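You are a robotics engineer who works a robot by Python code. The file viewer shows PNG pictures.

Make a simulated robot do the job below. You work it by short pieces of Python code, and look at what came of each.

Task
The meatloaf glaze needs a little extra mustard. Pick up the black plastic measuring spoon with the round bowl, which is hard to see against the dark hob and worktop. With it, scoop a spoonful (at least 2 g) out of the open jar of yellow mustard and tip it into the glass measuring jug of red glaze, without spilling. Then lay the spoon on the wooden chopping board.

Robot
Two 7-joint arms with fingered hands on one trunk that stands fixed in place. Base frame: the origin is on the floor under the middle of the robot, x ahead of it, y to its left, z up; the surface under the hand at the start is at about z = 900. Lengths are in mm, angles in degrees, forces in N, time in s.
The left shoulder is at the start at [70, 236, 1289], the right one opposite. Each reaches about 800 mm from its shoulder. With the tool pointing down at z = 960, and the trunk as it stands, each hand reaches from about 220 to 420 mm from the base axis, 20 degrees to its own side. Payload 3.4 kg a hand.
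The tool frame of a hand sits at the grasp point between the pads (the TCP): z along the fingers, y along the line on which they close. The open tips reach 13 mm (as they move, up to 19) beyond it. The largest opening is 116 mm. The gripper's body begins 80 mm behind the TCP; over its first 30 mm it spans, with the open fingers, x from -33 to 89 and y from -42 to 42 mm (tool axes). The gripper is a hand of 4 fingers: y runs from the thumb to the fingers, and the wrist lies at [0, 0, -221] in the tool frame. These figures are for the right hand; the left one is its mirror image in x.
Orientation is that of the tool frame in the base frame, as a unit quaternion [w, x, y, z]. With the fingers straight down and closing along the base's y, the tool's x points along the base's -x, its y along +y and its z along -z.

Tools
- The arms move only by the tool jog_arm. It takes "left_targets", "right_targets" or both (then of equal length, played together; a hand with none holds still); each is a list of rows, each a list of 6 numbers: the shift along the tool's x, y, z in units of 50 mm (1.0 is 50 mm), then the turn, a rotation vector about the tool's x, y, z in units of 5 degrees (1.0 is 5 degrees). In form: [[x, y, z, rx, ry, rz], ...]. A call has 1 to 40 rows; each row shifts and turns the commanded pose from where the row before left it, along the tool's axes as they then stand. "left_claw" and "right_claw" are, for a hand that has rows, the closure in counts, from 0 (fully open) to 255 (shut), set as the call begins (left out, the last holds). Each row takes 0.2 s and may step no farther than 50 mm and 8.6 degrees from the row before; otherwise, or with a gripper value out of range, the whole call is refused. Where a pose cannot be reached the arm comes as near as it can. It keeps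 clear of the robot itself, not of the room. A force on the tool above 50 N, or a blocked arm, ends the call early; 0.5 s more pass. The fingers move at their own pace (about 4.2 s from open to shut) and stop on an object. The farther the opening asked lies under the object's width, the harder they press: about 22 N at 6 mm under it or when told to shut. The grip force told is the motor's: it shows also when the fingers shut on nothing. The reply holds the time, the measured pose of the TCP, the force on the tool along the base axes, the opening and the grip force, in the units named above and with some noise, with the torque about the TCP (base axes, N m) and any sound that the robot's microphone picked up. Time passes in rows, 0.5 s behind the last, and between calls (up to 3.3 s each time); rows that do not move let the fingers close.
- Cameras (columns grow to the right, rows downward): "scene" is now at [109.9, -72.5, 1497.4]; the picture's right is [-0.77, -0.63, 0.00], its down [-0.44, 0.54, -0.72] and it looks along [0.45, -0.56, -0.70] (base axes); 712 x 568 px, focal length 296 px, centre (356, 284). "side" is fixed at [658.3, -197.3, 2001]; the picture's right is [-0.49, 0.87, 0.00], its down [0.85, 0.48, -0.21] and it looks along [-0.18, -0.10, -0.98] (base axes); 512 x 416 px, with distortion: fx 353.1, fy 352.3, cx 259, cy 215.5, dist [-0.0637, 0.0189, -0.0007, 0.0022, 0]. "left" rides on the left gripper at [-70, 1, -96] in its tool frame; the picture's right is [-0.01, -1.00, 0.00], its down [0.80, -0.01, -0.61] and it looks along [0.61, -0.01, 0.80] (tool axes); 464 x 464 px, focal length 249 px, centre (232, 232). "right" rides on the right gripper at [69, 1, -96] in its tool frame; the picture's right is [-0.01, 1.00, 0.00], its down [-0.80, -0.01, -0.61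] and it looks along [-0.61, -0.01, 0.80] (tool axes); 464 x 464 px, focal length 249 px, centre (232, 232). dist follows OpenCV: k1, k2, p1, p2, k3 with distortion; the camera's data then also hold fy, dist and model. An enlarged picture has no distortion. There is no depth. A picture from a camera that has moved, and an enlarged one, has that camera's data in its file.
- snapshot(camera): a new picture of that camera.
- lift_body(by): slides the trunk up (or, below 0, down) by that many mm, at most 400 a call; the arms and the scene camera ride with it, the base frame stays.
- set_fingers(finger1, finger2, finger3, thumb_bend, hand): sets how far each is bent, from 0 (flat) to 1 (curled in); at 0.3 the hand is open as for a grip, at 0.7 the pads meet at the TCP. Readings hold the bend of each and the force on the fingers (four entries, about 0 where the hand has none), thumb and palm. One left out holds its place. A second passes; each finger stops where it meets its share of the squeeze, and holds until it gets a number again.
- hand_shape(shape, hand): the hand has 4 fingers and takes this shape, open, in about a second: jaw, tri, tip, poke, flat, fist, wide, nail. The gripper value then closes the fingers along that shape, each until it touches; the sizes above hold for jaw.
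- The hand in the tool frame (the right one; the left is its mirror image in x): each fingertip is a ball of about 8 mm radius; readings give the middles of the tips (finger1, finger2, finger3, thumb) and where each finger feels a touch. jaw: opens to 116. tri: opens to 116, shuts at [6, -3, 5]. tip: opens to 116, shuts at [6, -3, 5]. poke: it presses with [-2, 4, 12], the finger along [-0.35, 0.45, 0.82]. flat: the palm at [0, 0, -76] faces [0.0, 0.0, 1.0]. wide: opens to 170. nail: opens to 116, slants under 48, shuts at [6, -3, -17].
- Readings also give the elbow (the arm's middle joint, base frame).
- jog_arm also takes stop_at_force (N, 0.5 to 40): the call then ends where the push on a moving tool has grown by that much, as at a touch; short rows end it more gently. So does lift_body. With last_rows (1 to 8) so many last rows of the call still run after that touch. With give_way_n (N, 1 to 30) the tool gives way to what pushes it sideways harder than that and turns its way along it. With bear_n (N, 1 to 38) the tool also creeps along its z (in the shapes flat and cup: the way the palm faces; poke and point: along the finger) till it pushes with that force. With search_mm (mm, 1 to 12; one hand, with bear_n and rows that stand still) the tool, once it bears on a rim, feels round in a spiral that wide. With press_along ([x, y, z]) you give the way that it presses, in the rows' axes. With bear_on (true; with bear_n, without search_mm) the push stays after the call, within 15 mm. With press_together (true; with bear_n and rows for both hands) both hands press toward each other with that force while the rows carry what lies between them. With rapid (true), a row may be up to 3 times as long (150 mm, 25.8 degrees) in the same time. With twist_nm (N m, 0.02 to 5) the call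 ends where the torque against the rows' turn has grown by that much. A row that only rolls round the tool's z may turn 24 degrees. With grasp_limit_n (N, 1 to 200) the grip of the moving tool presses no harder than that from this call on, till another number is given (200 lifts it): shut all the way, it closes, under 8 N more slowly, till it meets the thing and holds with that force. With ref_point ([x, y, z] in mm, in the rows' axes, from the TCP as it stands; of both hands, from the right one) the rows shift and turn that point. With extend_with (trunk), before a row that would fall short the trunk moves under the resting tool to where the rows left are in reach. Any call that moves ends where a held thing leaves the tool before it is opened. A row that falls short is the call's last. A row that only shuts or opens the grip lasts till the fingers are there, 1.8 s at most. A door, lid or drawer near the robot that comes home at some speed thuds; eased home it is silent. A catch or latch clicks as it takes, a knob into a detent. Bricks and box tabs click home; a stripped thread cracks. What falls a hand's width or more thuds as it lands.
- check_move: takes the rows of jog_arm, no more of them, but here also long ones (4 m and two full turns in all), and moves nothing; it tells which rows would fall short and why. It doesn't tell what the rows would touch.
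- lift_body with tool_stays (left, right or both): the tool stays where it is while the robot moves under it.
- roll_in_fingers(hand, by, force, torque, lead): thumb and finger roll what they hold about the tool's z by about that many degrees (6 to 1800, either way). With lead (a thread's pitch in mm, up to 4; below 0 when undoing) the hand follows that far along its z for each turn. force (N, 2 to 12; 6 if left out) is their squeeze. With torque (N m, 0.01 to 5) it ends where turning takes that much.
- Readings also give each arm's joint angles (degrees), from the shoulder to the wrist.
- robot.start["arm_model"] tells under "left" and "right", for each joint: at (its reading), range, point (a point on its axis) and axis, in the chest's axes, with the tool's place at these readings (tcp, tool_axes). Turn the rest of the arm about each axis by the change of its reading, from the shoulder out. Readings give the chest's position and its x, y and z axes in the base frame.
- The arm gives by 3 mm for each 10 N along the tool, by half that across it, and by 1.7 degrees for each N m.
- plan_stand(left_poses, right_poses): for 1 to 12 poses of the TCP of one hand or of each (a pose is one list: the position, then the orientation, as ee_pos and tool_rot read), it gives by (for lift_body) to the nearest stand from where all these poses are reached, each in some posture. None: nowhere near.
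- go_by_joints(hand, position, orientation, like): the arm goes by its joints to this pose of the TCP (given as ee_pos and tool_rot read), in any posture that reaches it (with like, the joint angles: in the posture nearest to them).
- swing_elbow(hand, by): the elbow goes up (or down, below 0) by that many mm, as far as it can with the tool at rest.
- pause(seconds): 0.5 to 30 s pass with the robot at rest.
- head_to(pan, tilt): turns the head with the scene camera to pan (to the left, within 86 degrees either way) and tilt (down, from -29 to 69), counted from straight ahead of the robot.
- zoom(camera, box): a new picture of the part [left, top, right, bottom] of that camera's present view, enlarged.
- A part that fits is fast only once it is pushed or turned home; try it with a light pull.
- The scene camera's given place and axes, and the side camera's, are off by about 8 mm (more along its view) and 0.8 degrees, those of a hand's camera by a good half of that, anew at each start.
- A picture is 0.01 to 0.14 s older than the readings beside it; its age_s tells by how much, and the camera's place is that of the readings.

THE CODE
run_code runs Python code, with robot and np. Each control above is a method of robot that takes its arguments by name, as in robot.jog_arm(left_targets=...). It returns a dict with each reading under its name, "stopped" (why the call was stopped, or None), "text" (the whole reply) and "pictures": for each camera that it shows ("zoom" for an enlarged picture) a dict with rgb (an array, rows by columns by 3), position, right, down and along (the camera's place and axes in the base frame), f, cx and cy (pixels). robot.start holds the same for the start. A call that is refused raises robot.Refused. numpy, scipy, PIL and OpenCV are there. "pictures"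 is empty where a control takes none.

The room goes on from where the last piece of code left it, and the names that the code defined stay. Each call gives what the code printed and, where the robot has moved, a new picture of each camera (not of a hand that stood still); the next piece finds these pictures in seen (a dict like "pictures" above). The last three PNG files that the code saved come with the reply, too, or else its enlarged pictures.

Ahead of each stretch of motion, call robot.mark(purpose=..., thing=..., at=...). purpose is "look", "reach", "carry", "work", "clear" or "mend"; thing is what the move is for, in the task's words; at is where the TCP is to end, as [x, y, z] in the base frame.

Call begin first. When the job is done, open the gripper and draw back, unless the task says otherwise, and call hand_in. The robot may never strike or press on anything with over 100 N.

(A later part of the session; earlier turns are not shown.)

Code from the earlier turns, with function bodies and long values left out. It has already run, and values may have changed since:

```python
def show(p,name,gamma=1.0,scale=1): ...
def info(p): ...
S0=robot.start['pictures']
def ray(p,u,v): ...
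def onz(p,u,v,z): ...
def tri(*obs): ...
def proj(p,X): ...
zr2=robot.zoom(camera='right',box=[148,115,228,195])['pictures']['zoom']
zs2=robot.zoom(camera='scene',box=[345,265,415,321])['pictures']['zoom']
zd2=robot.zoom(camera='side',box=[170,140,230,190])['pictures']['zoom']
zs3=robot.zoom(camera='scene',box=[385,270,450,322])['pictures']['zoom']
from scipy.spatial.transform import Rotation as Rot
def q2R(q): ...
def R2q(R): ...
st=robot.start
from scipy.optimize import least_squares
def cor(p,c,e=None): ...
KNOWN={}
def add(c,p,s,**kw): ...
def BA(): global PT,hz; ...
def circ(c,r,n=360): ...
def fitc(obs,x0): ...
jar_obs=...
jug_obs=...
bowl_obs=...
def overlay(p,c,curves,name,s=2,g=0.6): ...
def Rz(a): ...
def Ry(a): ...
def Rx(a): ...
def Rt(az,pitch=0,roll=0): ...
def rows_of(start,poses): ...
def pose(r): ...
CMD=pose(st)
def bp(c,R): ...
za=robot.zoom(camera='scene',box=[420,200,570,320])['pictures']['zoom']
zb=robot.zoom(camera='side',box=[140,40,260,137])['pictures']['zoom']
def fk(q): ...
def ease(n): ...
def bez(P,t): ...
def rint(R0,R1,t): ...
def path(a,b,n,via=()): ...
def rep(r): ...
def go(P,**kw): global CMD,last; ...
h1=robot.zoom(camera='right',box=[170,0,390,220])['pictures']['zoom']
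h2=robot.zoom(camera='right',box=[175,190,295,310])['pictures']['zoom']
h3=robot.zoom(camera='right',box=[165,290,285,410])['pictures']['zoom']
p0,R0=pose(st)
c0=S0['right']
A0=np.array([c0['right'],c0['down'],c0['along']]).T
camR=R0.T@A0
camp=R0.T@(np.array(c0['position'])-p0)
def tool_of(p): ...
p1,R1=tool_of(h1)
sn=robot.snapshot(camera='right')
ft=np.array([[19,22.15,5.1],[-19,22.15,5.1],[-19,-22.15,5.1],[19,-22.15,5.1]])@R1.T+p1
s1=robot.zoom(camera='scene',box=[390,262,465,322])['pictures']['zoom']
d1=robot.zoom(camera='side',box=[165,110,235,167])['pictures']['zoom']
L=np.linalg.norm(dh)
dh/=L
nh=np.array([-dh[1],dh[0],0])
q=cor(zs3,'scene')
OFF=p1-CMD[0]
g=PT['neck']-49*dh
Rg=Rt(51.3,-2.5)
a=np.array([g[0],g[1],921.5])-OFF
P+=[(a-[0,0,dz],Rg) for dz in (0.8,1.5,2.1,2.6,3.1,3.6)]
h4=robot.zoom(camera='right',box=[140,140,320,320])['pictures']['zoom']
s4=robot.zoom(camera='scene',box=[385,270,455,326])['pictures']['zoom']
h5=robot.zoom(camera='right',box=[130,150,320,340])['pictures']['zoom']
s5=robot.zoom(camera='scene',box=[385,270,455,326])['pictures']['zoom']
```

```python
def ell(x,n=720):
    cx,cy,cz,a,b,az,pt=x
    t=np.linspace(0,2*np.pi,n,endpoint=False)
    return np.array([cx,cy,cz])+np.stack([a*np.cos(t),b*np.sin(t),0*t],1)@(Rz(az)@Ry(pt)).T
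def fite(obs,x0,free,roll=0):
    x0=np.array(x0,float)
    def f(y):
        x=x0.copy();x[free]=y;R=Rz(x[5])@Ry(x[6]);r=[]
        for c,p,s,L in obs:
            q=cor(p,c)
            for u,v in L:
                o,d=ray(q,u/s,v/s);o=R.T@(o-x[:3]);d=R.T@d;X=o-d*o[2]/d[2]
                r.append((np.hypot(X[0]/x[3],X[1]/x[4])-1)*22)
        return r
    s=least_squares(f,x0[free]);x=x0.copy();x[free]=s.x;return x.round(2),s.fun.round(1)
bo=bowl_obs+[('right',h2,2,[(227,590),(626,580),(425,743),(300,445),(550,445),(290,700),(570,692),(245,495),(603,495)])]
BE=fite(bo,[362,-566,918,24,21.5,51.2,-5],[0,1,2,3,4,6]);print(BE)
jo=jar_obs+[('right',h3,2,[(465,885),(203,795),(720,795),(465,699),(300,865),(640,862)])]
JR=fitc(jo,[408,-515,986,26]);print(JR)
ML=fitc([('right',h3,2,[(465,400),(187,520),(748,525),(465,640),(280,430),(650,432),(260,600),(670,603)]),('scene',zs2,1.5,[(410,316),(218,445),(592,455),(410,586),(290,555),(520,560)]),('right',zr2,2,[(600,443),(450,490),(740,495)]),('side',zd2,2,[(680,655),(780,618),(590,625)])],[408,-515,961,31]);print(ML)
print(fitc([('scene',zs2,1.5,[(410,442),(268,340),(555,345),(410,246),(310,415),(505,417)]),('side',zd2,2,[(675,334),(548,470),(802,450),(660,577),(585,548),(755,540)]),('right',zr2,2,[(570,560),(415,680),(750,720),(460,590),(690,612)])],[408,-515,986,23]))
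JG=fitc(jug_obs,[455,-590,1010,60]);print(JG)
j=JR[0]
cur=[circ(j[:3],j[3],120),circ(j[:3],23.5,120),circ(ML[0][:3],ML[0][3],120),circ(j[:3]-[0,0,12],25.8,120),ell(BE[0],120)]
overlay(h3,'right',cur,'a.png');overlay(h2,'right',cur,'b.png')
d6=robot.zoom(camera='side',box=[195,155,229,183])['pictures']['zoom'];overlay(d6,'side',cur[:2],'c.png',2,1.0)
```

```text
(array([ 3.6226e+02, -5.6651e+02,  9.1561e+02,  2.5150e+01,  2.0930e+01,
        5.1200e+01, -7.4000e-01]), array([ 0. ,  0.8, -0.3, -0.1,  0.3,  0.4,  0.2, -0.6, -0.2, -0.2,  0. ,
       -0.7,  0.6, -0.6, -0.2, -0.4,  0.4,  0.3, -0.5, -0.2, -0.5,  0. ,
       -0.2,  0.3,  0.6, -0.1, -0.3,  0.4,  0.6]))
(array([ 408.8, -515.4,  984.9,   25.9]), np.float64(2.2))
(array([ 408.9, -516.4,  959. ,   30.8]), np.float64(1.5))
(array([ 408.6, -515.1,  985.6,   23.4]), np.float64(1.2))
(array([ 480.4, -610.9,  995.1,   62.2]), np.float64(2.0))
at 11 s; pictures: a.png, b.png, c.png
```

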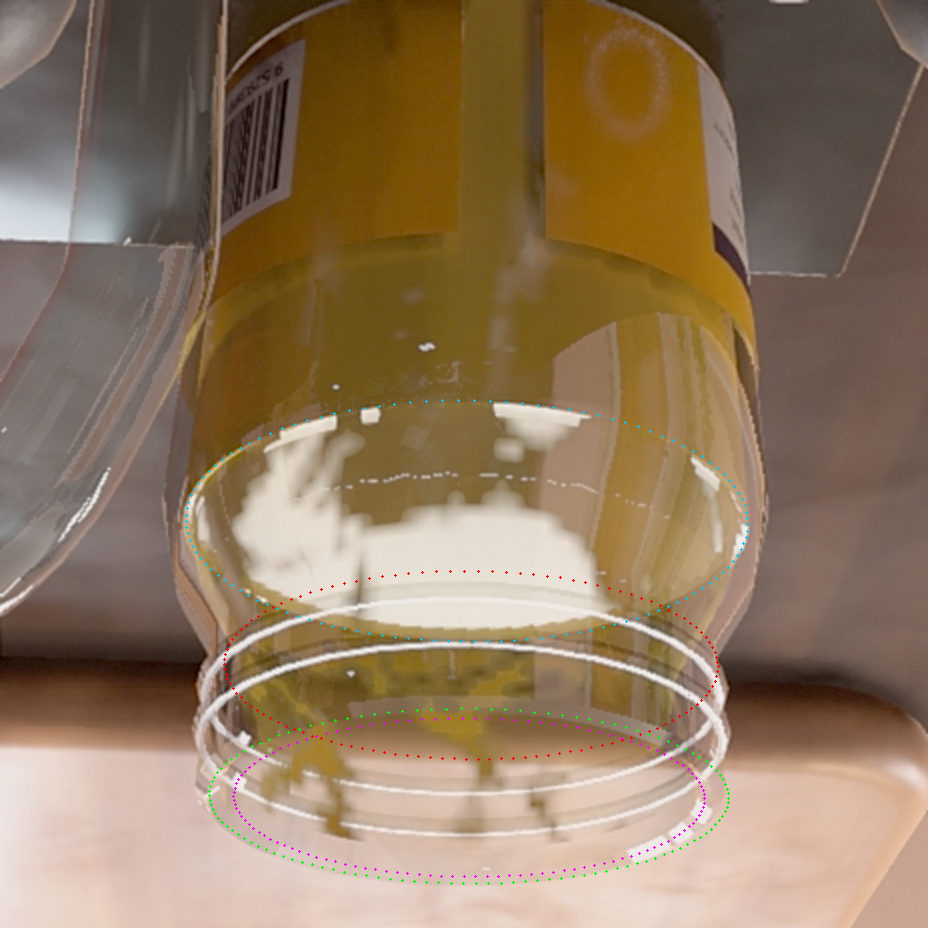

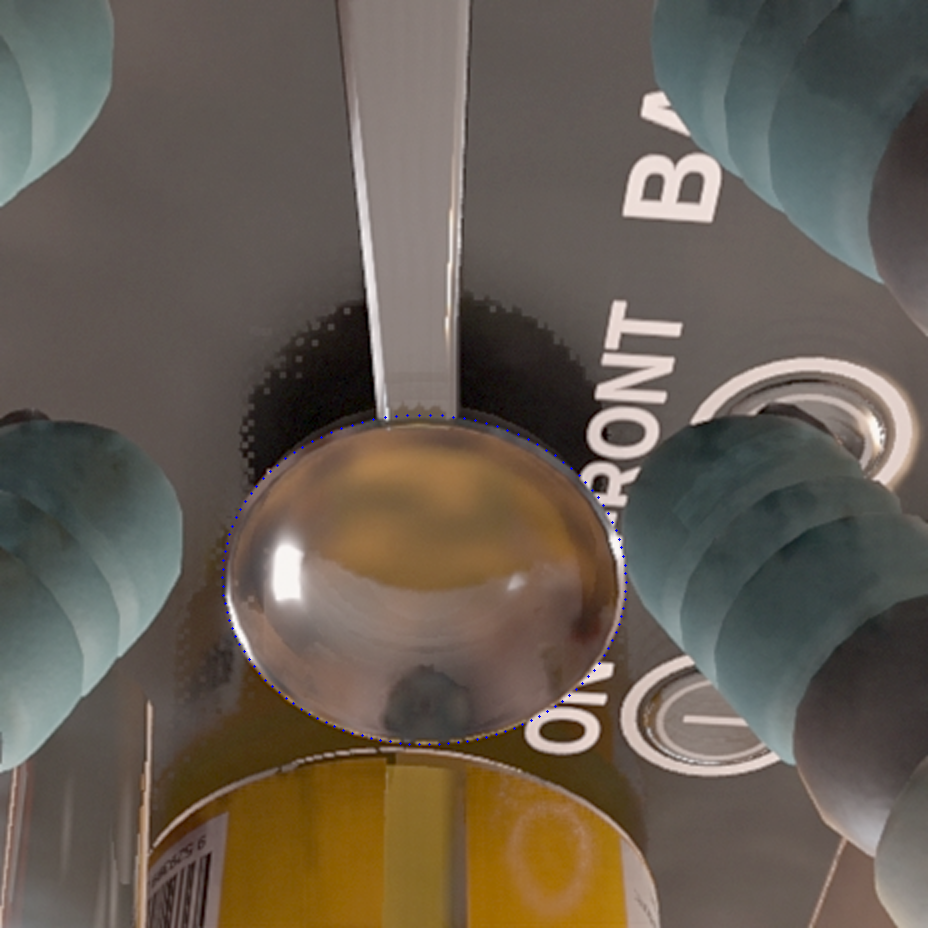

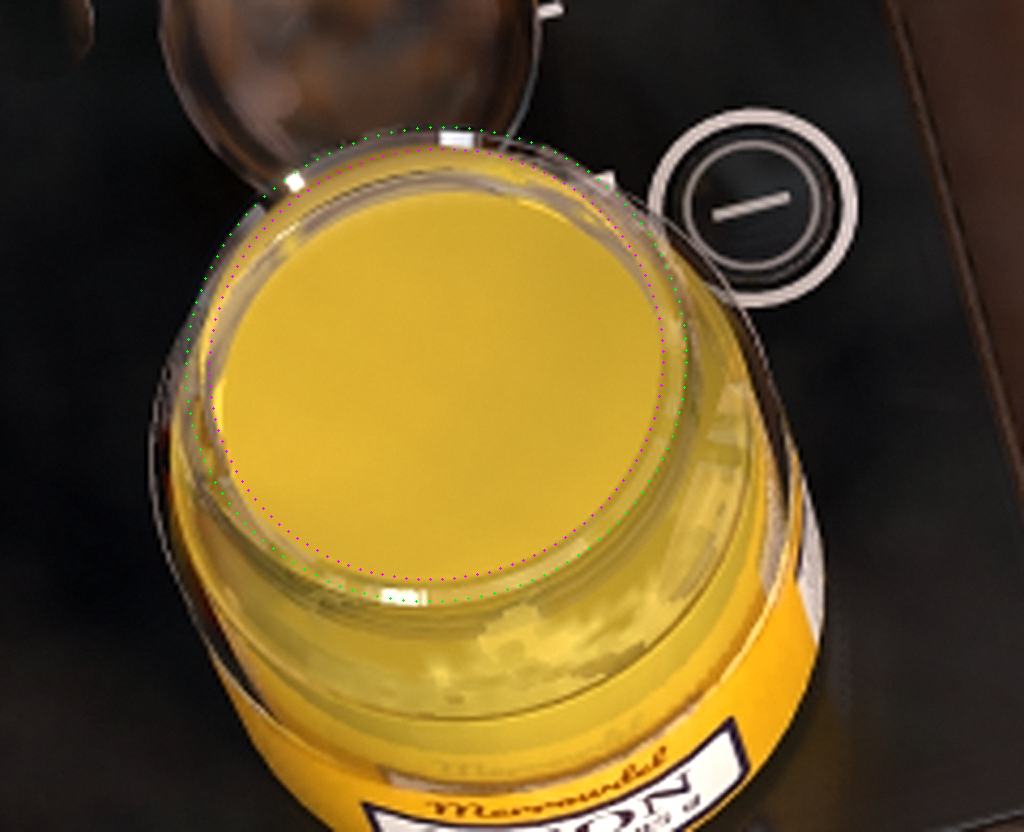

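```python
t=np.linspace(0,2*np.pi,48,endpoint=False)
SP=np.concatenate([np.stack([25.2*k*np.cos(t),21*k*np.sin(t),0*t-10.5*np.sqrt(1-k*k),0*t],1) for k in (1,.97,.9,.8,.6,.3)])
H=[[-25-s,sg*(4+s*.04),np.interp(s,[0,12,32,68],[0,1.5,0,-3])-dz,0] for s in range(0,70,2) for sg in(-1,1) for dz in (0,3)]
F=[[x,sg*(11+k*.62),0.5+k*.78,8.5+k*.04] for x in(-56,-94) for sg in(-1,1) for k in range(0,55,5)]
SP=np.concatenate([SP,H,F])
poly=np.array([[23.7,0],[26.3,0],[26.3,-12],[33.5,-24],[33.5,-80],[0,-80],[0,-75],[31,-75],[31,-25],[23.7,-13]])
from matplotlib.path import Path
pp=Path(poly)
def clr(x,z,pt,y=0):
    X=SP[:,:3]@Ry(pt).T+[x,y,z];Q=np.stack([np.hypot(X[:,0],X[:,1]),X[:,2]],1)
    d=np.full(len(Q),1e9)
    for a,b in zip(poly,np.roll(poly,-1,0)):
        u=np.clip((Q-a)@(b-a)/((b-a)@(b-a)),0,1);d=np.minimum(d,np.linalg.norm(Q-a-u[:,None]*(b-a),axis=1))
    d[pp.contains_points(Q)]*=-1
    return (d-SP[:,3]).min()
xs=np.arange(-6,16,.5)
print('     ',*['%10d'%p for p in range(20,75,5)])
for z in (15,10,5,0,-5,-10,-14,-18,-22,-26,-30,-34,-38,-42,-46):
    row=[]
    for pt in range(20,75,5):
        c=[clr(x,z,pt) for x in xs];i=int(np.argmax(c));row.append('%4.1f@%5.1f'%(c[i],xs[i]))
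    print('%4d '%z,*row)
# liquid capacity against pitch
gx,gy,gz=np.meshgrid(np.arange(-24,24,.5),np.arange(-20,20,.5),np.arange(-9.5,0,.25),indexing='ij');m=(gx/24)**2+(gy/20)**2+(gz/9.5)**2<1
for pt in (0,10,15,20,25,30,35,40):
    s,c=np.sin(np.radians(pt)),np.cos(np.radians(pt));print(pt,((-gx*s+gz*c<-24*s)&m).sum()*.0625/1000)
```

```text
Traceback (most recent call last):
  File "code14", line 8, in <module>
    from matplotlib.path import Path
ModuleNotFoundError: No module named 'matplotlib'
at 11 s; pictures: none, as the robot has not moved
```

```python
def clr(x,z,pt,y=0):
    X=SP[:,:3]@Ry(pt).T+[x,y,z];Q=np.stack([np.hypot(X[:,0],X[:,1]),X[:,2]],1)
    d=np.full(len(Q),1e9);ins=np.zeros(len(Q),bool)
    for a,b in zip(poly,np.roll(poly,-1,0)):
        u=np.clip((Q-a)@(b-a)/((b-a)@(b-a)),0,1);d=np.minimum(d,np.linalg.norm(Q-a-u[:,None]*(b-a),axis=1))
        if a[1]!=b[1]: ins^=((a[1]>Q[:,1])!=(b[1]>Q[:,1]))&(Q[:,0]<a[0]+(Q[:,1]-a[1])*(b[0]-a[0])/(b[1]-a[1]))
    d[ins]*=-1
    return (d-SP[:,3]).min()
xs=np.arange(-6,16,.5)
print('     ',*['%10d'%p for p in range(20,75,5)])
for z in (15,10,5,0,-5,-10,-14,-18,-22,-26,-30,-34,-38,-42,-46):
    row=[]
    for pt in range(20,75,5):
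        c=[clr(x,z,pt) for x in xs];i=int(np.argmax(c));row.append('%4.1f@%5.1f'%(c[i],xs[i]))
    print('%4d '%z,*row)
gx,gy,gz=np.meshgrid(np.arange(-24,24,.5),np.arange(-20,20,.5),np.arange(-9.5,0,.25),indexing='ij');m=(gx/24)**2+(gy/20)**2+(gz/9.5)**2<1
for pt in (0,10,15,20,25,30,35,40):
    s,c=np.sin(np.radians(pt)),np.cos(np.radians(pt));print(pt,((-gx*s+gz*c<-24*s)&m).sum()*.0625/1000)
```

```text
20         25         30         35         40         45         50         55         60         65         70
  15   8.7@ -6.0  8.1@ -6.0  8.1@ -6.0  8.1@ -6.0  7.8@ -6.0  7.6@ -6.0  7.3@ -6.0  7.0@ -5.0  6.8@ -5.0  6.6@ -5.0  6.4@ -4.5
  10   6.2@ -6.0  6.1@ -6.0  5.8@ -6.0  5.5@ -6.0  5.3@ -5.5  5.1@ -5.0  5.0@ -5.0  4.8@ -5.5  4.6@ -5.0  4.5@ -4.0  4.4@ -3.5
   5   3.5@ -3.5  3.7@ -3.5  3.6@ -3.5  3.5@ -3.5  3.5@ -3.5  3.4@ -3.5  3.4@ -3.0  3.4@ -2.5  3.4@ -2.5  3.4@ -2.0  3.4@ -2.0
   0   1.5@ -1.5  2.4@ -1.5  2.7@ -1.0  2.7@  0.0  2.7@  0.0  2.7@  0.0  2.7@  0.0  2.7@  0.0  2.7@  0.0  2.7@  0.0  2.7@  0.0
  -5   0.3@  0.0  1.3@  0.0  2.2@  0.0  2.7@  0.0  2.7@  0.0  2.7@  0.0  2.7@  0.0  2.7@  0.0  2.7@  0.0  2.7@  0.0  2.7@  0.0
 -10  -0.5@  2.5  0.5@  4.5  1.7@  3.0  2.6@  1.0  2.7@  0.0  2.7@  0.0  2.7@  0.0  2.7@  0.0  2.7@  0.0  2.7@  0.0  2.7@  0.0
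 -14  -0.9@  6.5 -0.5@  7.0  1.4@  7.5  2.3@  5.0  2.8@  2.0  2.8@  1.0  2.8@  1.0  2.9@  1.0  2.9@  1.0  2.9@  0.5  2.9@  0.5
 -18  -0.9@  6.5 -0.7@  5.5 -0.3@  9.5  1.9@  8.5  3.5@  6.5  3.4@  4.5  3.4@  4.0  3.4@  3.5  3.4@  3.5  3.4@  3.0  3.4@  2.0
 -22  -0.6@  3.5 -0.7@  5.5 -0.6@  1.0  0.0@ 10.0  2.2@  9.0  4.8@  8.0  4.6@  6.0  4.4@  5.5  4.3@  5.0  4.3@  4.0  4.3@  3.5
 -26  -0.6@ -1.0 -0.5@  4.0 -0.4@ -2.5 -0.5@  7.5  0.2@ 11.5  3.2@ 10.0  5.8@  8.5  6.1@  7.0  5.9@  6.5  5.7@  5.5  5.6@  4.5
 -30  -0.7@  6.0 -0.5@ -0.5 -0.4@ -5.0 -0.5@ -2.5 -0.5@ 10.5  1.4@ 11.5  4.3@ 10.5  6.7@  8.5  7.9@  6.5  7.6@  5.5  7.4@  4.5
 -34  -0.5@ -3.0 -0.5@ -3.0 -0.4@ -5.0 -0.5@ -5.0 -0.7@  7.0 -0.5@  8.0  0.9@  9.5  3.8@ 12.5  6.5@ 10.0  8.8@  6.0  9.4@  4.5
 -38  -0.5@  6.0 -0.6@ -0.5 -0.4@  2.0 -0.5@  9.0 -0.6@ -3.0 -0.8@  1.5 -0.8@ -1.5  0.6@ 15.5  3.7@ 13.5  6.4@ 11.0  8.3@  7.5
 -42  -0.8@  1.0 -0.6@  8.5 -0.4@  9.0 -0.5@ -0.5 -0.6@ -5.5 -0.7@  3.0 -0.8@  0.0 -0.8@ -1.5  1.5@ 15.5  4.5@ 14.0  6.0@ 10.5
 -46  -0.8@  1.0 -0.6@  3.5 -0.4@  9.0 -0.5@  6.5 -0.6@ -1.0 -0.8@  0.5 -0.9@ -0.5 -0.9@ -3.0 -0.6@ 15.5  1.4@ 13.0  2.2@  8.0
0 9.3580625
10 4.0440625
15 2.35525
20 1.328625
25 0.7473125
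30 0.411625
35 0.2251875
40 0.124125
at 11 s; pictures: none, as the robot has not moved
```

```python
pT,RT=tool_of(h5);print(pT,pT-CMD[0])
bt=RT.T@(BE[0][:3]-pT);print('bowl in tool',bt)
RS=RT.T@Rz(51.6)@Ry(-0.7)  # spoon axes in tool
JC=np.array([408.8,-515.6,985.]);GC=np.array([480.4,-610.9,995.])
hb=tri((cor(d1,'side'),445/2,585/2),(cor(zs2,'scene'),790/1.5,265/1.5));he=tri((cor(d1,'side'),455/2,675/2),(cor(zs2,'scene'),755/1.5,380/1.5));print(hb,he)
def sp(c,az,pt,roll=0):
    R=Rz(az)@Ry(pt)@Rx(roll)@RS.T
    return (np.array(c,float)-R@bt-OFF,R)
def spts(ps):
    p,R=ps;return (SP[:,:3]@RS.T+bt)@R.T+p+OFF
def jarclr(ps):
    X=spts(ps)-JC;Q=np.stack([np.hypot(X[:,0],X[:,1]),X[:,2]],1);d=np.full(len(Q),1e9)
    for a,b in zip(poly,np.roll(poly,-1,0)):
        u=np.clip((Q-a)@(b-a)/((b-a)@(b-a)),0,1);d=np.minimum(d,np.linalg.norm(Q-a-u[:,None]*(b-a),axis=1))
    return round((d-SP[:,3]).min(),1)
HP=np.concatenate([np.linspace(hb[0],he[0],10),np.linspace(hb[0],GC+[-62,0,-10],10)])
def jugclr(ps):
    X=spts(ps);O=np.concatenate([HP,circ(GC,62,90)]);rad=np.r_[np.full(20,7),np.full(90,2)]
    return round((np.linalg.norm(X[:,None]-O[None],axis=2)-SP[:,3:4]-rad).min(),1)
AZ=58
b0=CMD[0]+OFF+CMD[1]@bt
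P=[]
n=18
for t in ease(n):
    c=bez([b0,b0+[-3,-4,70],b0+[-2,4,135],JC+[0,0,33]],t)
    w=np.clip((t-.04)/.96,0,1);w=0.5*w+0.5*w*w*(3-2*w)
    P.append(sp(c,51.6+(AZ-51.6)*w,-0.7+64.7*w))
print([(jarclr(p),jugclr(p)) for p in P]);print(np.round(rows_of(CMD,P),2))
print(robot.check_move(right_targets=rows_of(CMD,P+[sp(JC+[0,0,-38],AZ,68),sp(JC+[0,0,25],AZ,0)]))['text'])
```

```text
[ 313.85155307 -625.41684004  919.53983142] [-0.39023997  0.18379153  2.62589155]
bowl in tool [-76.02012074  -0.94752026   6.99146342]
(array([ 379.4, -588.5,  967.2]), [1.4, 1.4]) (array([ 386. , -589.9,  932.5]), [0.7, 0.7])
[(np.float64(8.4), np.float64(13.0)), (np.float64(8.7), np.float64(8.9)), (np.float64(9.2), np.float64(4.7)), (np.float64(9.6), np.float64(3.1)), (np.float64(9.7), np.float64(1.2)), (np.float64(9.5), np.float64(-0.7)), (np.float64(13.3), np.float64(6.1)), (np.float64(14.2), np.float64(17.2)), (np.float64(13.4), np.float64(27.9)), (np.float64(15.6), np.float64(37.7)), (np.float64(17.6), np.float64(41.4)), (np.float64(19.2), np.float64(42.1)), (np.float64(20.0), np.float64(42.1)), (np.float64(20.6), np.float64(41.6)), (np.float64(21.0), np.float64(41.1)), (np.float64(19.9), np.float64(40.7)), (np.float64(17.4), np.float64(40.5)), (np.float64(16.1), np.float64(40.5))]
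[[ 0.   -0.   -0.04 -0.    0.04  0.  ]
 [ 0.    0.   -0.11  0.    0.    0.  ]
 [-0.   -0.   -0.2   0.    0.25 -0.03]
 [-0.   -0.   -0.28  0.    0.47 -0.05]
 [-0.   -0.01 -0.34  0.01  0.69 -0.07]
 [-0.   -0.01 -0.39  0.02  0.92 -0.09]
 [-0.   -0.01 -0.42  0.03  1.13 -0.11]
 [-0.01 -0.01 -0.43  0.05  1.29 -0.12]
 [-0.02 -0.02 -0.42  0.06  1.38 -0.12]
 [-0.03 -0.02 -0.4   0.08  1.39 -0.12]
 [-0.06 -0.03 -0.36  0.09  1.32 -0.1 ]
 [-0.08 -0.03 -0.32  0.09  1.18 -0.08]
 [-0.11 -0.04 -0.28  0.08  0.99 -0.06]
 [-0.13 -0.04 -0.23  0.07  0.77 -0.04]
 [-0.13 -0.04 -0.19  0.05  0.55 -0.03]
 [-0.12 -0.03 -0.14  0.03  0.35 -0.02]
 [-0.08 -0.02 -0.09  0.02  0.19 -0.01]
 [-0.03 -0.01 -0.03  0.01  0.06 -0.  ]]
every row is in reach
right fingertips at the last pose, as now bent (base frame): [[344.0, -588.0, 1011.0], [365.0, -556.0, 1012.0], [383.0, -567.0, 1012.0], [362.0, -599.0, 1011.0]]
at 11 s; pictures: scene, side
```

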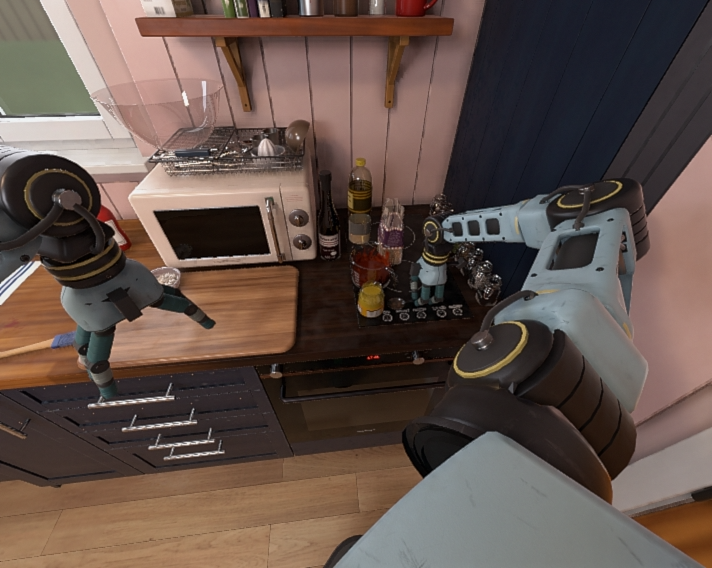

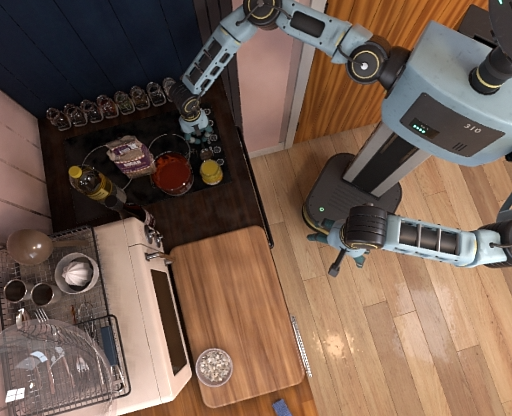

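```python
OFF=np.array([0.3,0.4,1.0])
b0=CMD[0]+OFF+CMD[1]@bt
robot.mark(purpose='carry',thing='black plastic measuring spoon',at=[float(x) for x in sp(JC+[0,0,33],AZ,64)[0].round()])
P=[(CMD[0]+d,CMD[1]) for d in ([0,0,2],[0,0,6],[-1,0.3,12],[-3,1,20])]
r=go(P)
h6=robot.zoom(camera='right',box=[130,150,320,340])['pictures']['zoom'];show(h6,'a.png',0.5,2)
```

```text
stopped stopped in row 4 (right hand): the held thing left the tool; the commanded pose is now the measured one t 12.3 pos [ 310.7 -621.   938.6] err [0. 0. 0.] [0. 0. 0.]
time_s: 12.3
right_ee_pos: [310.7, -621.0, 938.6]
right_tool_rot: [0.018, -0.434, 0.901, 0.01]
right_force: [0.6, -0.5, 0.4]
right_torque: [0.03, -0.02, 0.02]
right_grip_width: 0.0
right_grasp_force: 3.8
right_shape: jaw
right_bend: [0.7, 0.7, 0.7, 0.7]
right_finger forces: [0.0, 0.0, 0.0, 0.0, 0.1, 0.0]
right_fingertips: [[18.8, 8.4, 3.9], [-19.2, 7.1, 4.7], [-19.5, -7.0, 5.0], [18.4, -8.1, 5.0]]
right_joint angles: [35.9, 100.4, -69.6, 82.7, -72.8, 57.8, 17.1]
right_elbow: [63.8, -509.4, 1315.5]
right joints allow a turn about the tool's z of: [150.0, -190.0]
trunk travel left (down, up): [-796.0, 144.0]
chest position: [2.6, -3.2, 1289.7]
chest axes: [[1.0, 0.0, -0.0022], [0.0, 1.0, 0.0023], [0.0022, -0.0023, 1.0]]
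head pan, tilt: [-50.8, 43.9]
stopped in row 4 (right hand): the held thing left the tool; the commanded pose is now the measured one
at 12 s; pictures: scene, right, side, a.png
```

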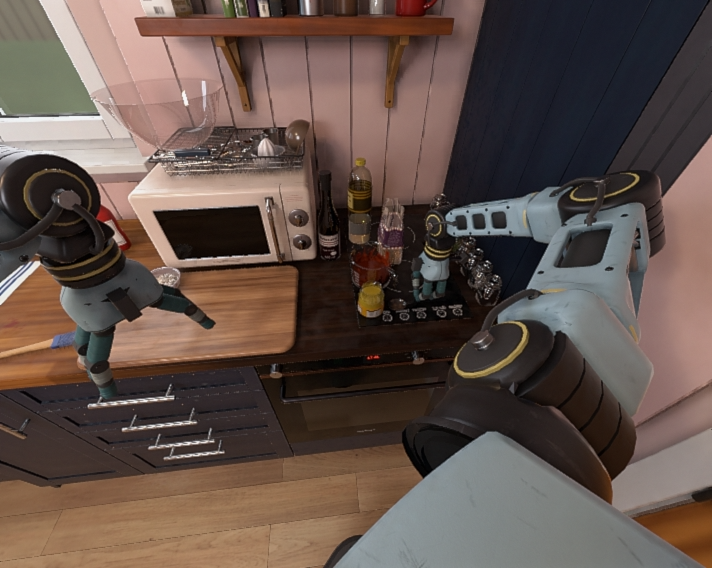

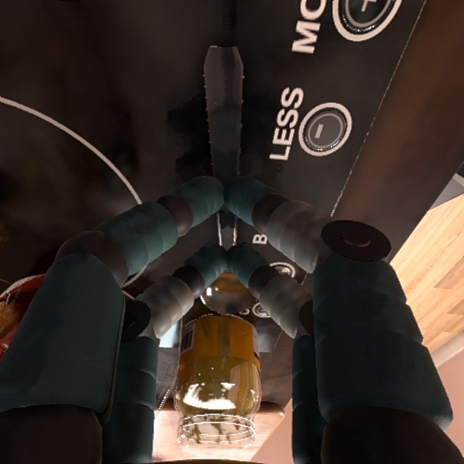

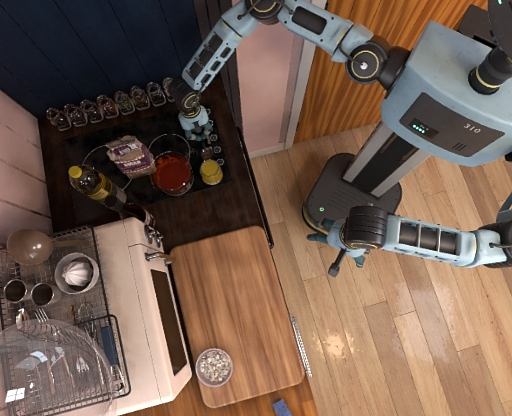

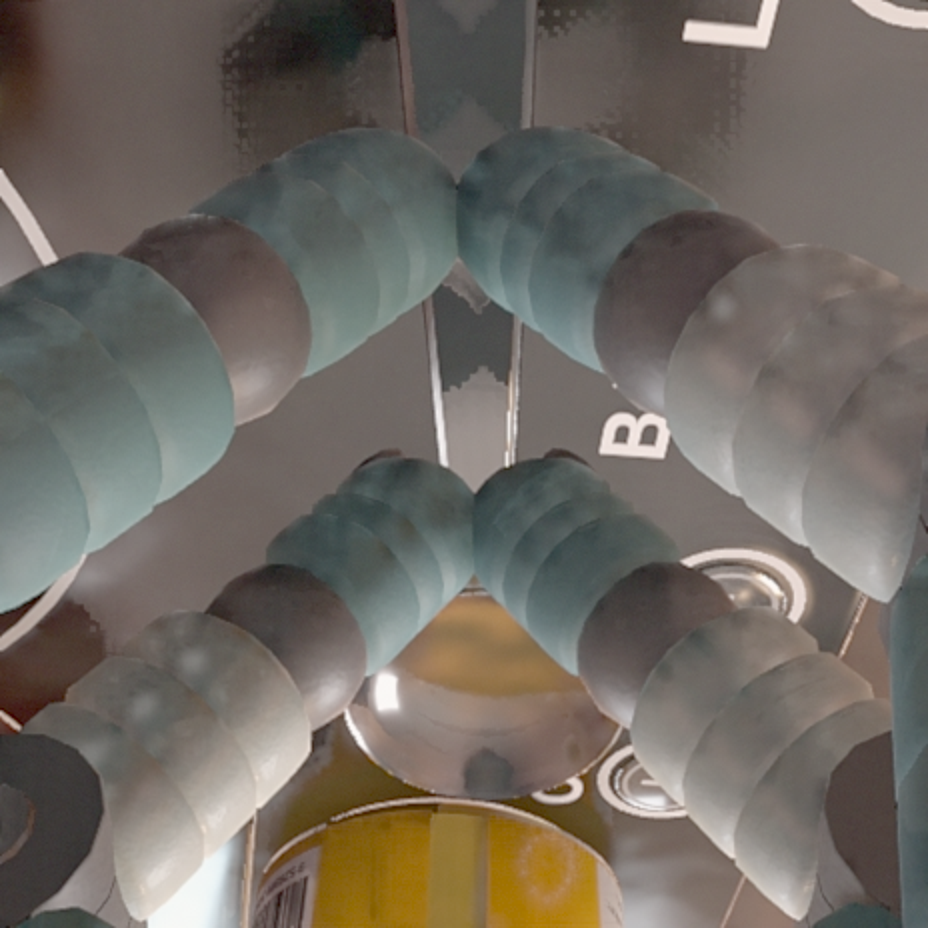

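```python
robot.mark(purpose='mend',thing='black plastic measuring spoon',at=[312,-627,900])
r=robot.hand_shape(shape='nail',hand='right');rep(r)
h7=robot.zoom(camera='right',box=[80,30,380,330])['pictures']['zoom'];show(h7,'a.png',0.5,2)
s7=robot.zoom(camera='scene',box=[385,262,465,326])['pictures']['zoom'];show(s7,'b.png',0.5,1.5)
```

```text
stopped None t 13.2 pos [ 310.2 -621.4  939. ] err [-0.5 -0.4  0.4] [0. 0. 0.]
time_s: 13.2
right_ee_pos: [310.2, -621.4, 939.0]
right_tool_rot: [0.018, -0.434, 0.901, 0.01]
right_force: [-0.5, 0.3, -0.6]
right_torque: [0.02, 0.03, -0.01]
right_grip_width: 114.6
right_grasp_force: 0.1
right_shape: nail
right_bend: [0.33, 0.32, 0.32, 0.31]
right_finger forces: [0.1, 0.1, 0.0, 0.0, 0.0, 0.1]
right_fingertips: [[19.1, 60.9, 6.1], [-19.9, 62.6, 6.0], [-18.6, -63.0, 6.0], [19.8, -61.6, 5.8]]
right_joint angles: [35.9, 100.5, -69.7, 82.7, -72.7, 57.8, 17.0]
right_elbow: [66.3, -508.6, 1314.9]
trunk travel left (down, up): [-796.0, 144.0]
chest position: [3.1, -3.5, 1289.1]
chest axes: [[1.0, 0.0, -0.0022], [0.0, 1.0, 0.0024], [0.0022, -0.0024, 1.0]]
head pan, tilt: [-50.8, 43.9]
at 13 s; pictures: scene, right, side, a.png, b.png
```

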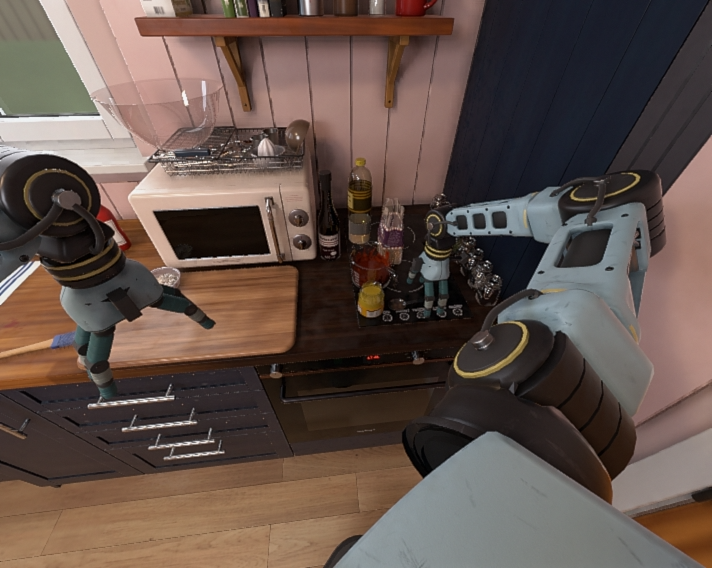

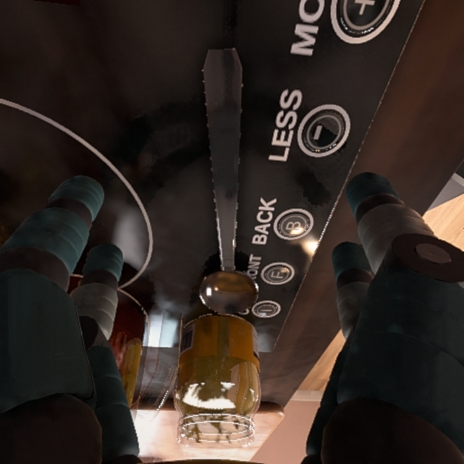

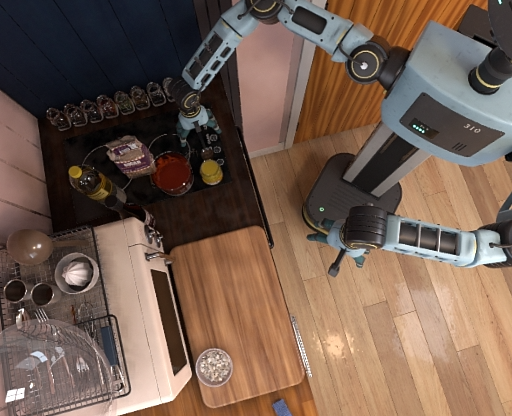

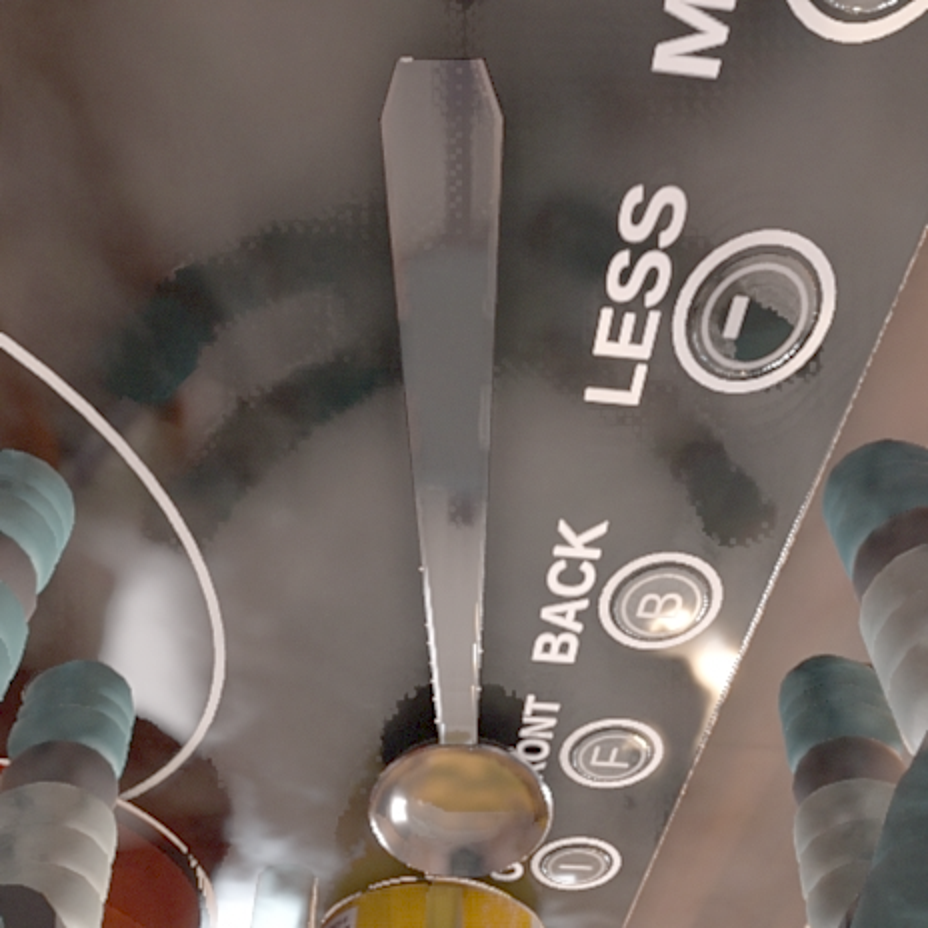

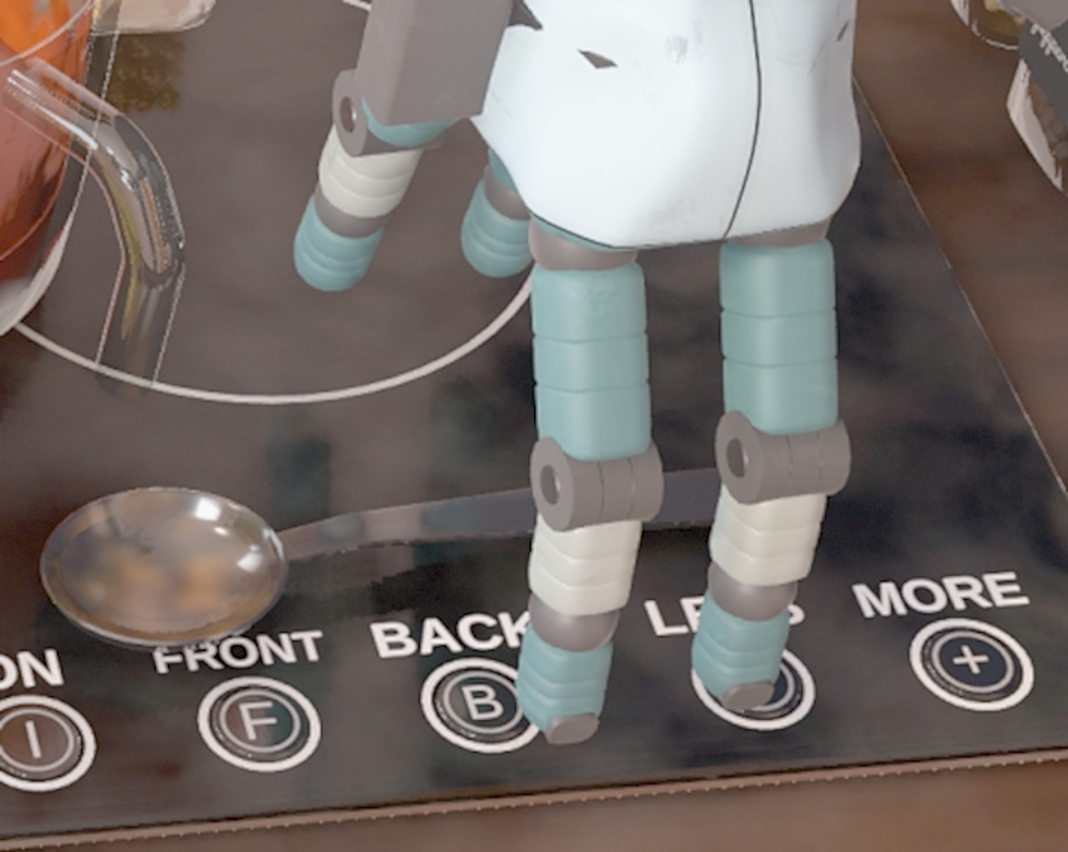

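```python
q=cor(h7,'right')
nk=onz(q,459/2,743/2,915.5);tp=onz(q,442/2,60/2,906.3);print(nk,tp,tool_of(h7)[0],CMD[0])
dh=nk-tp;dh[2]=0;dh/=np.linalg.norm(dh);azs=np.degrees(np.arctan2(dh[1],dh[0]));print(azs)
OFF=tool_of(h7)[0]-CMD[0]
g=nk-54*dh
tgt=(np.array([g[0],g[1],932])-OFF,Rt(azs,-2.0))
r=go(path(CMD,tgt,16),right_claw=200)
h8=robot.zoom(camera='right',box=[80,130,380,430])['pictures']['zoom'];show(h8,'a.png',0.5,2)
s8=robot.zoom(camera='scene',box=[385,262,465,326])['pictures']['zoom'];show(s8,'b.png',0.5,1.5)
d8=robot.zoom(camera='side',box=[170,115,230,164])['pictures']['zoom'];show(d8,'c.png',0.6,2)
```

```text
[ 340.82991086 -586.15422733  915.5       ] [ 269.29342711 -675.55935773  906.3       ] [ 310.42534327 -624.39028342  938.18020568] [ 310.7 -621.   938.6]
51.33535461643936
stopped None t 18.0 pos [ 306.3 -627.2  932.9] err [-1.1 -2.3  0.5] [-0.14 -0.35 -0.1 ]
time_s: 18.0
right_ee_pos: [306.3, -627.2, 932.9]
right_tool_rot: [0.018, -0.434, 0.901, 0.01]
right_force: [0.7, -0.1, 0.5]
right_torque: [0.02, 0.01, 0.02]
right_grip_width: 24.4
right_grasp_force: 0.1
right_shape: nail
right_bend: [0.66, 0.66, 0.66, 0.48]
right_finger forces: [0.1, 0.1, 0.0, 0.1, 0.1, 0.1]
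right_fingertips: [[18.8, 20.4, -16.8], [-19.4, 20.1, -17.9], [-18.9, -20.3, -18.3], [18.8, -20.6, -16.1]]
right_joint angles: [35.5, 99.9, -70.3, 81.4, -72.1, 57.0, 15.9]
right_elbow: [65.3, -510.5, 1310.6]
right joints allow a turn about the tool's z of: [150.0, -180.0]
trunk travel left (down, up): [-796.0, 144.0]
chest position: [3.1, -3.5, 1289.1]
chest axes: [[1.0, 0.0, -0.0022], [0.0, 1.0, 0.0024], [0.0022, -0.0024, 1.0]]
head pan, tilt: [-50.8, 43.9]
at 18 s; pictures: scene, right, side, a.png, b.png, c.png
```

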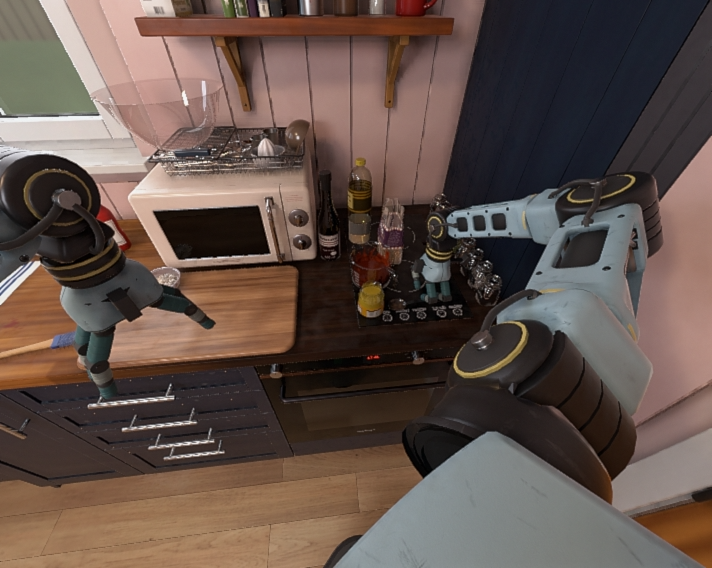

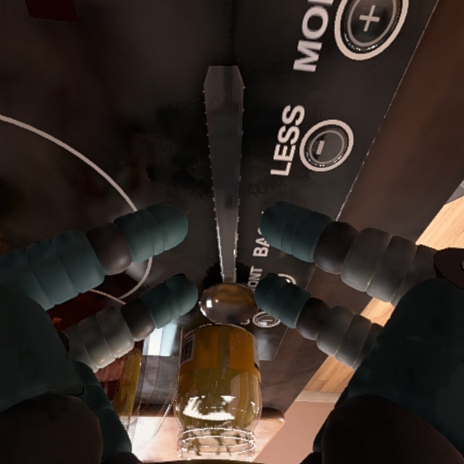

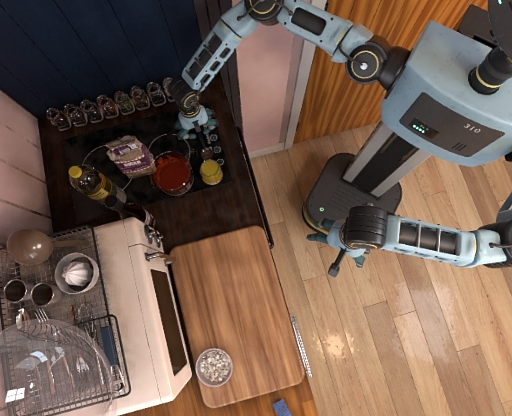

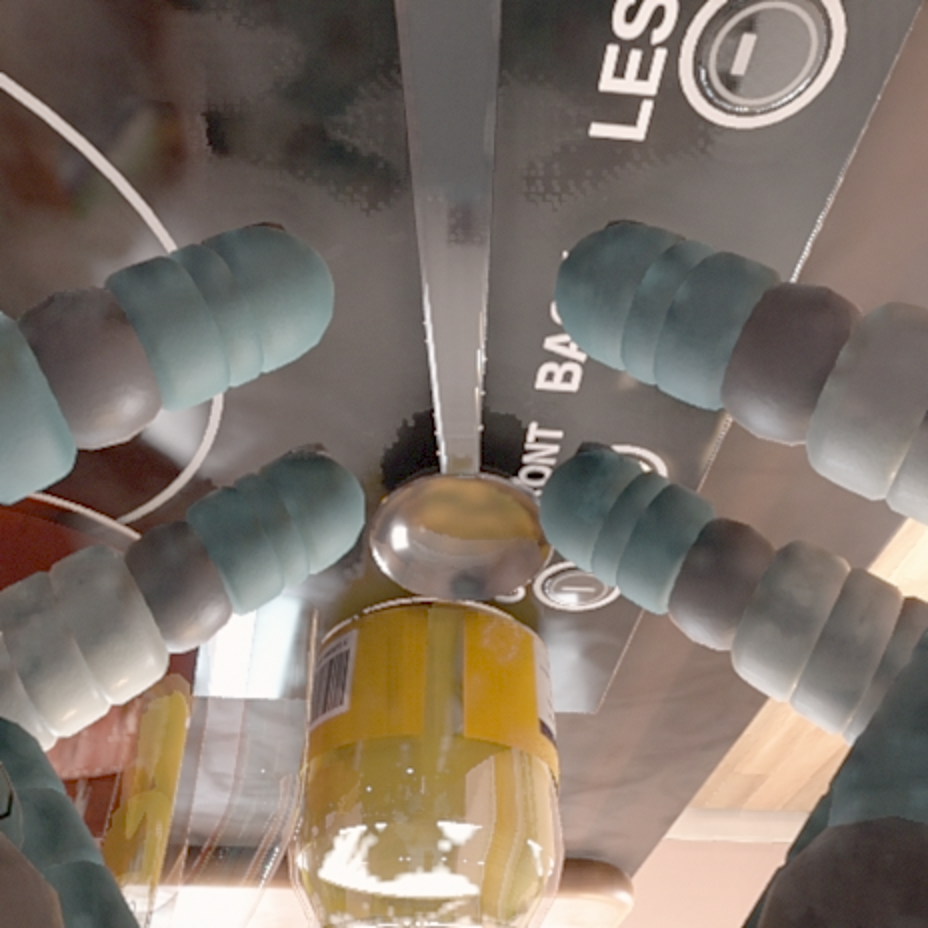

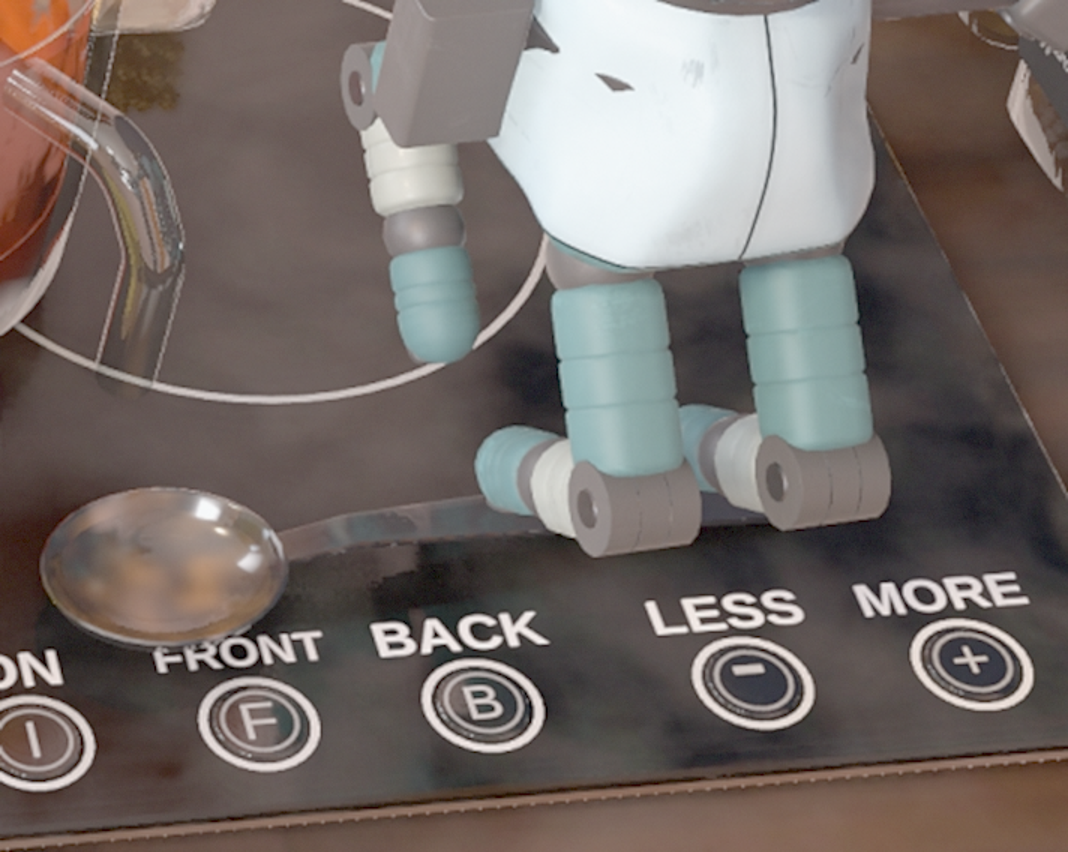

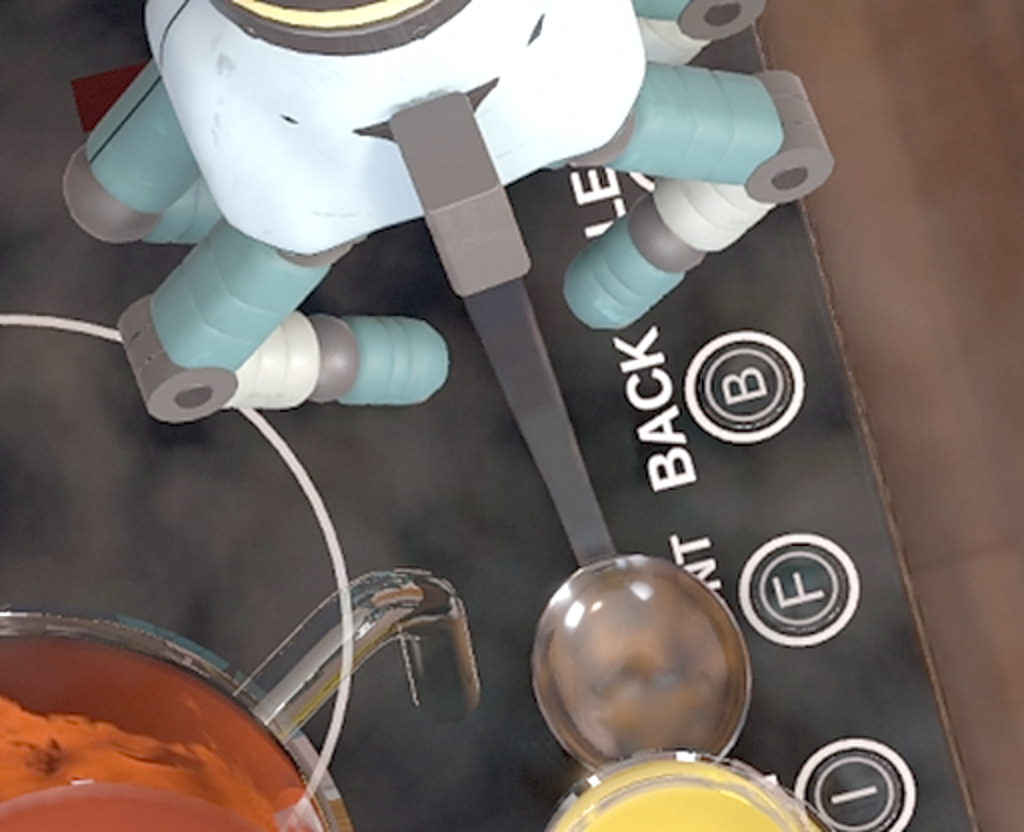

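```python
nh=np.array([-dh[1],dh[0],0])
for a,b in [((527,570),(405,335)),((465,468),(255,368))]:
    X=tri((cor(za,'scene'),a[0]/1.5,a[1]/1.5),(cor(zb,'side'),b[0]/2,b[1]/2));print(X,(nk-X[0])@dh,(X[0]-nk)@nh)
s9=robot.zoom(camera='scene',box=[410,225,510,315])['pictures']['zoom'];show(s9,'b.png',0.6,1.5)
h9=robot.zoom(camera='right',box=[160,190,290,320])['pictures']['zoom'];show(h9,'a.png',0.5,2)
l9=robot.zoom(camera='scene',box=[175,295,230,339])['pictures']['zoom'];show(l9,'c.png',0.6,1.5)
q=cor(h8,'right');print(onz(q,461/2,474/2,915.5),onz(cor(seen['right'],'right'),223.5,66.5,906.3),tool_of(h8)[0]-CMD[0],OFF)
```

```text
(array([ 183. , -744.8,  976.9]), [1.2, 1.2]) 222.4791364261472 24.120443628656474
(array([ 223.3, -789.4,  974.6]), [1.0, 1.0]) 232.12566597551282 -35.21078312128709
[ 342.42455748 -584.79302564  915.5       ] [ 270.73743267 -674.75493274  906.3       ] [ 1.69608897 -2.42198281 -0.60613531] [-0.27465673 -3.39028342 -0.41979432]
at 18 s; pictures: b.png, a.png, c.png
```

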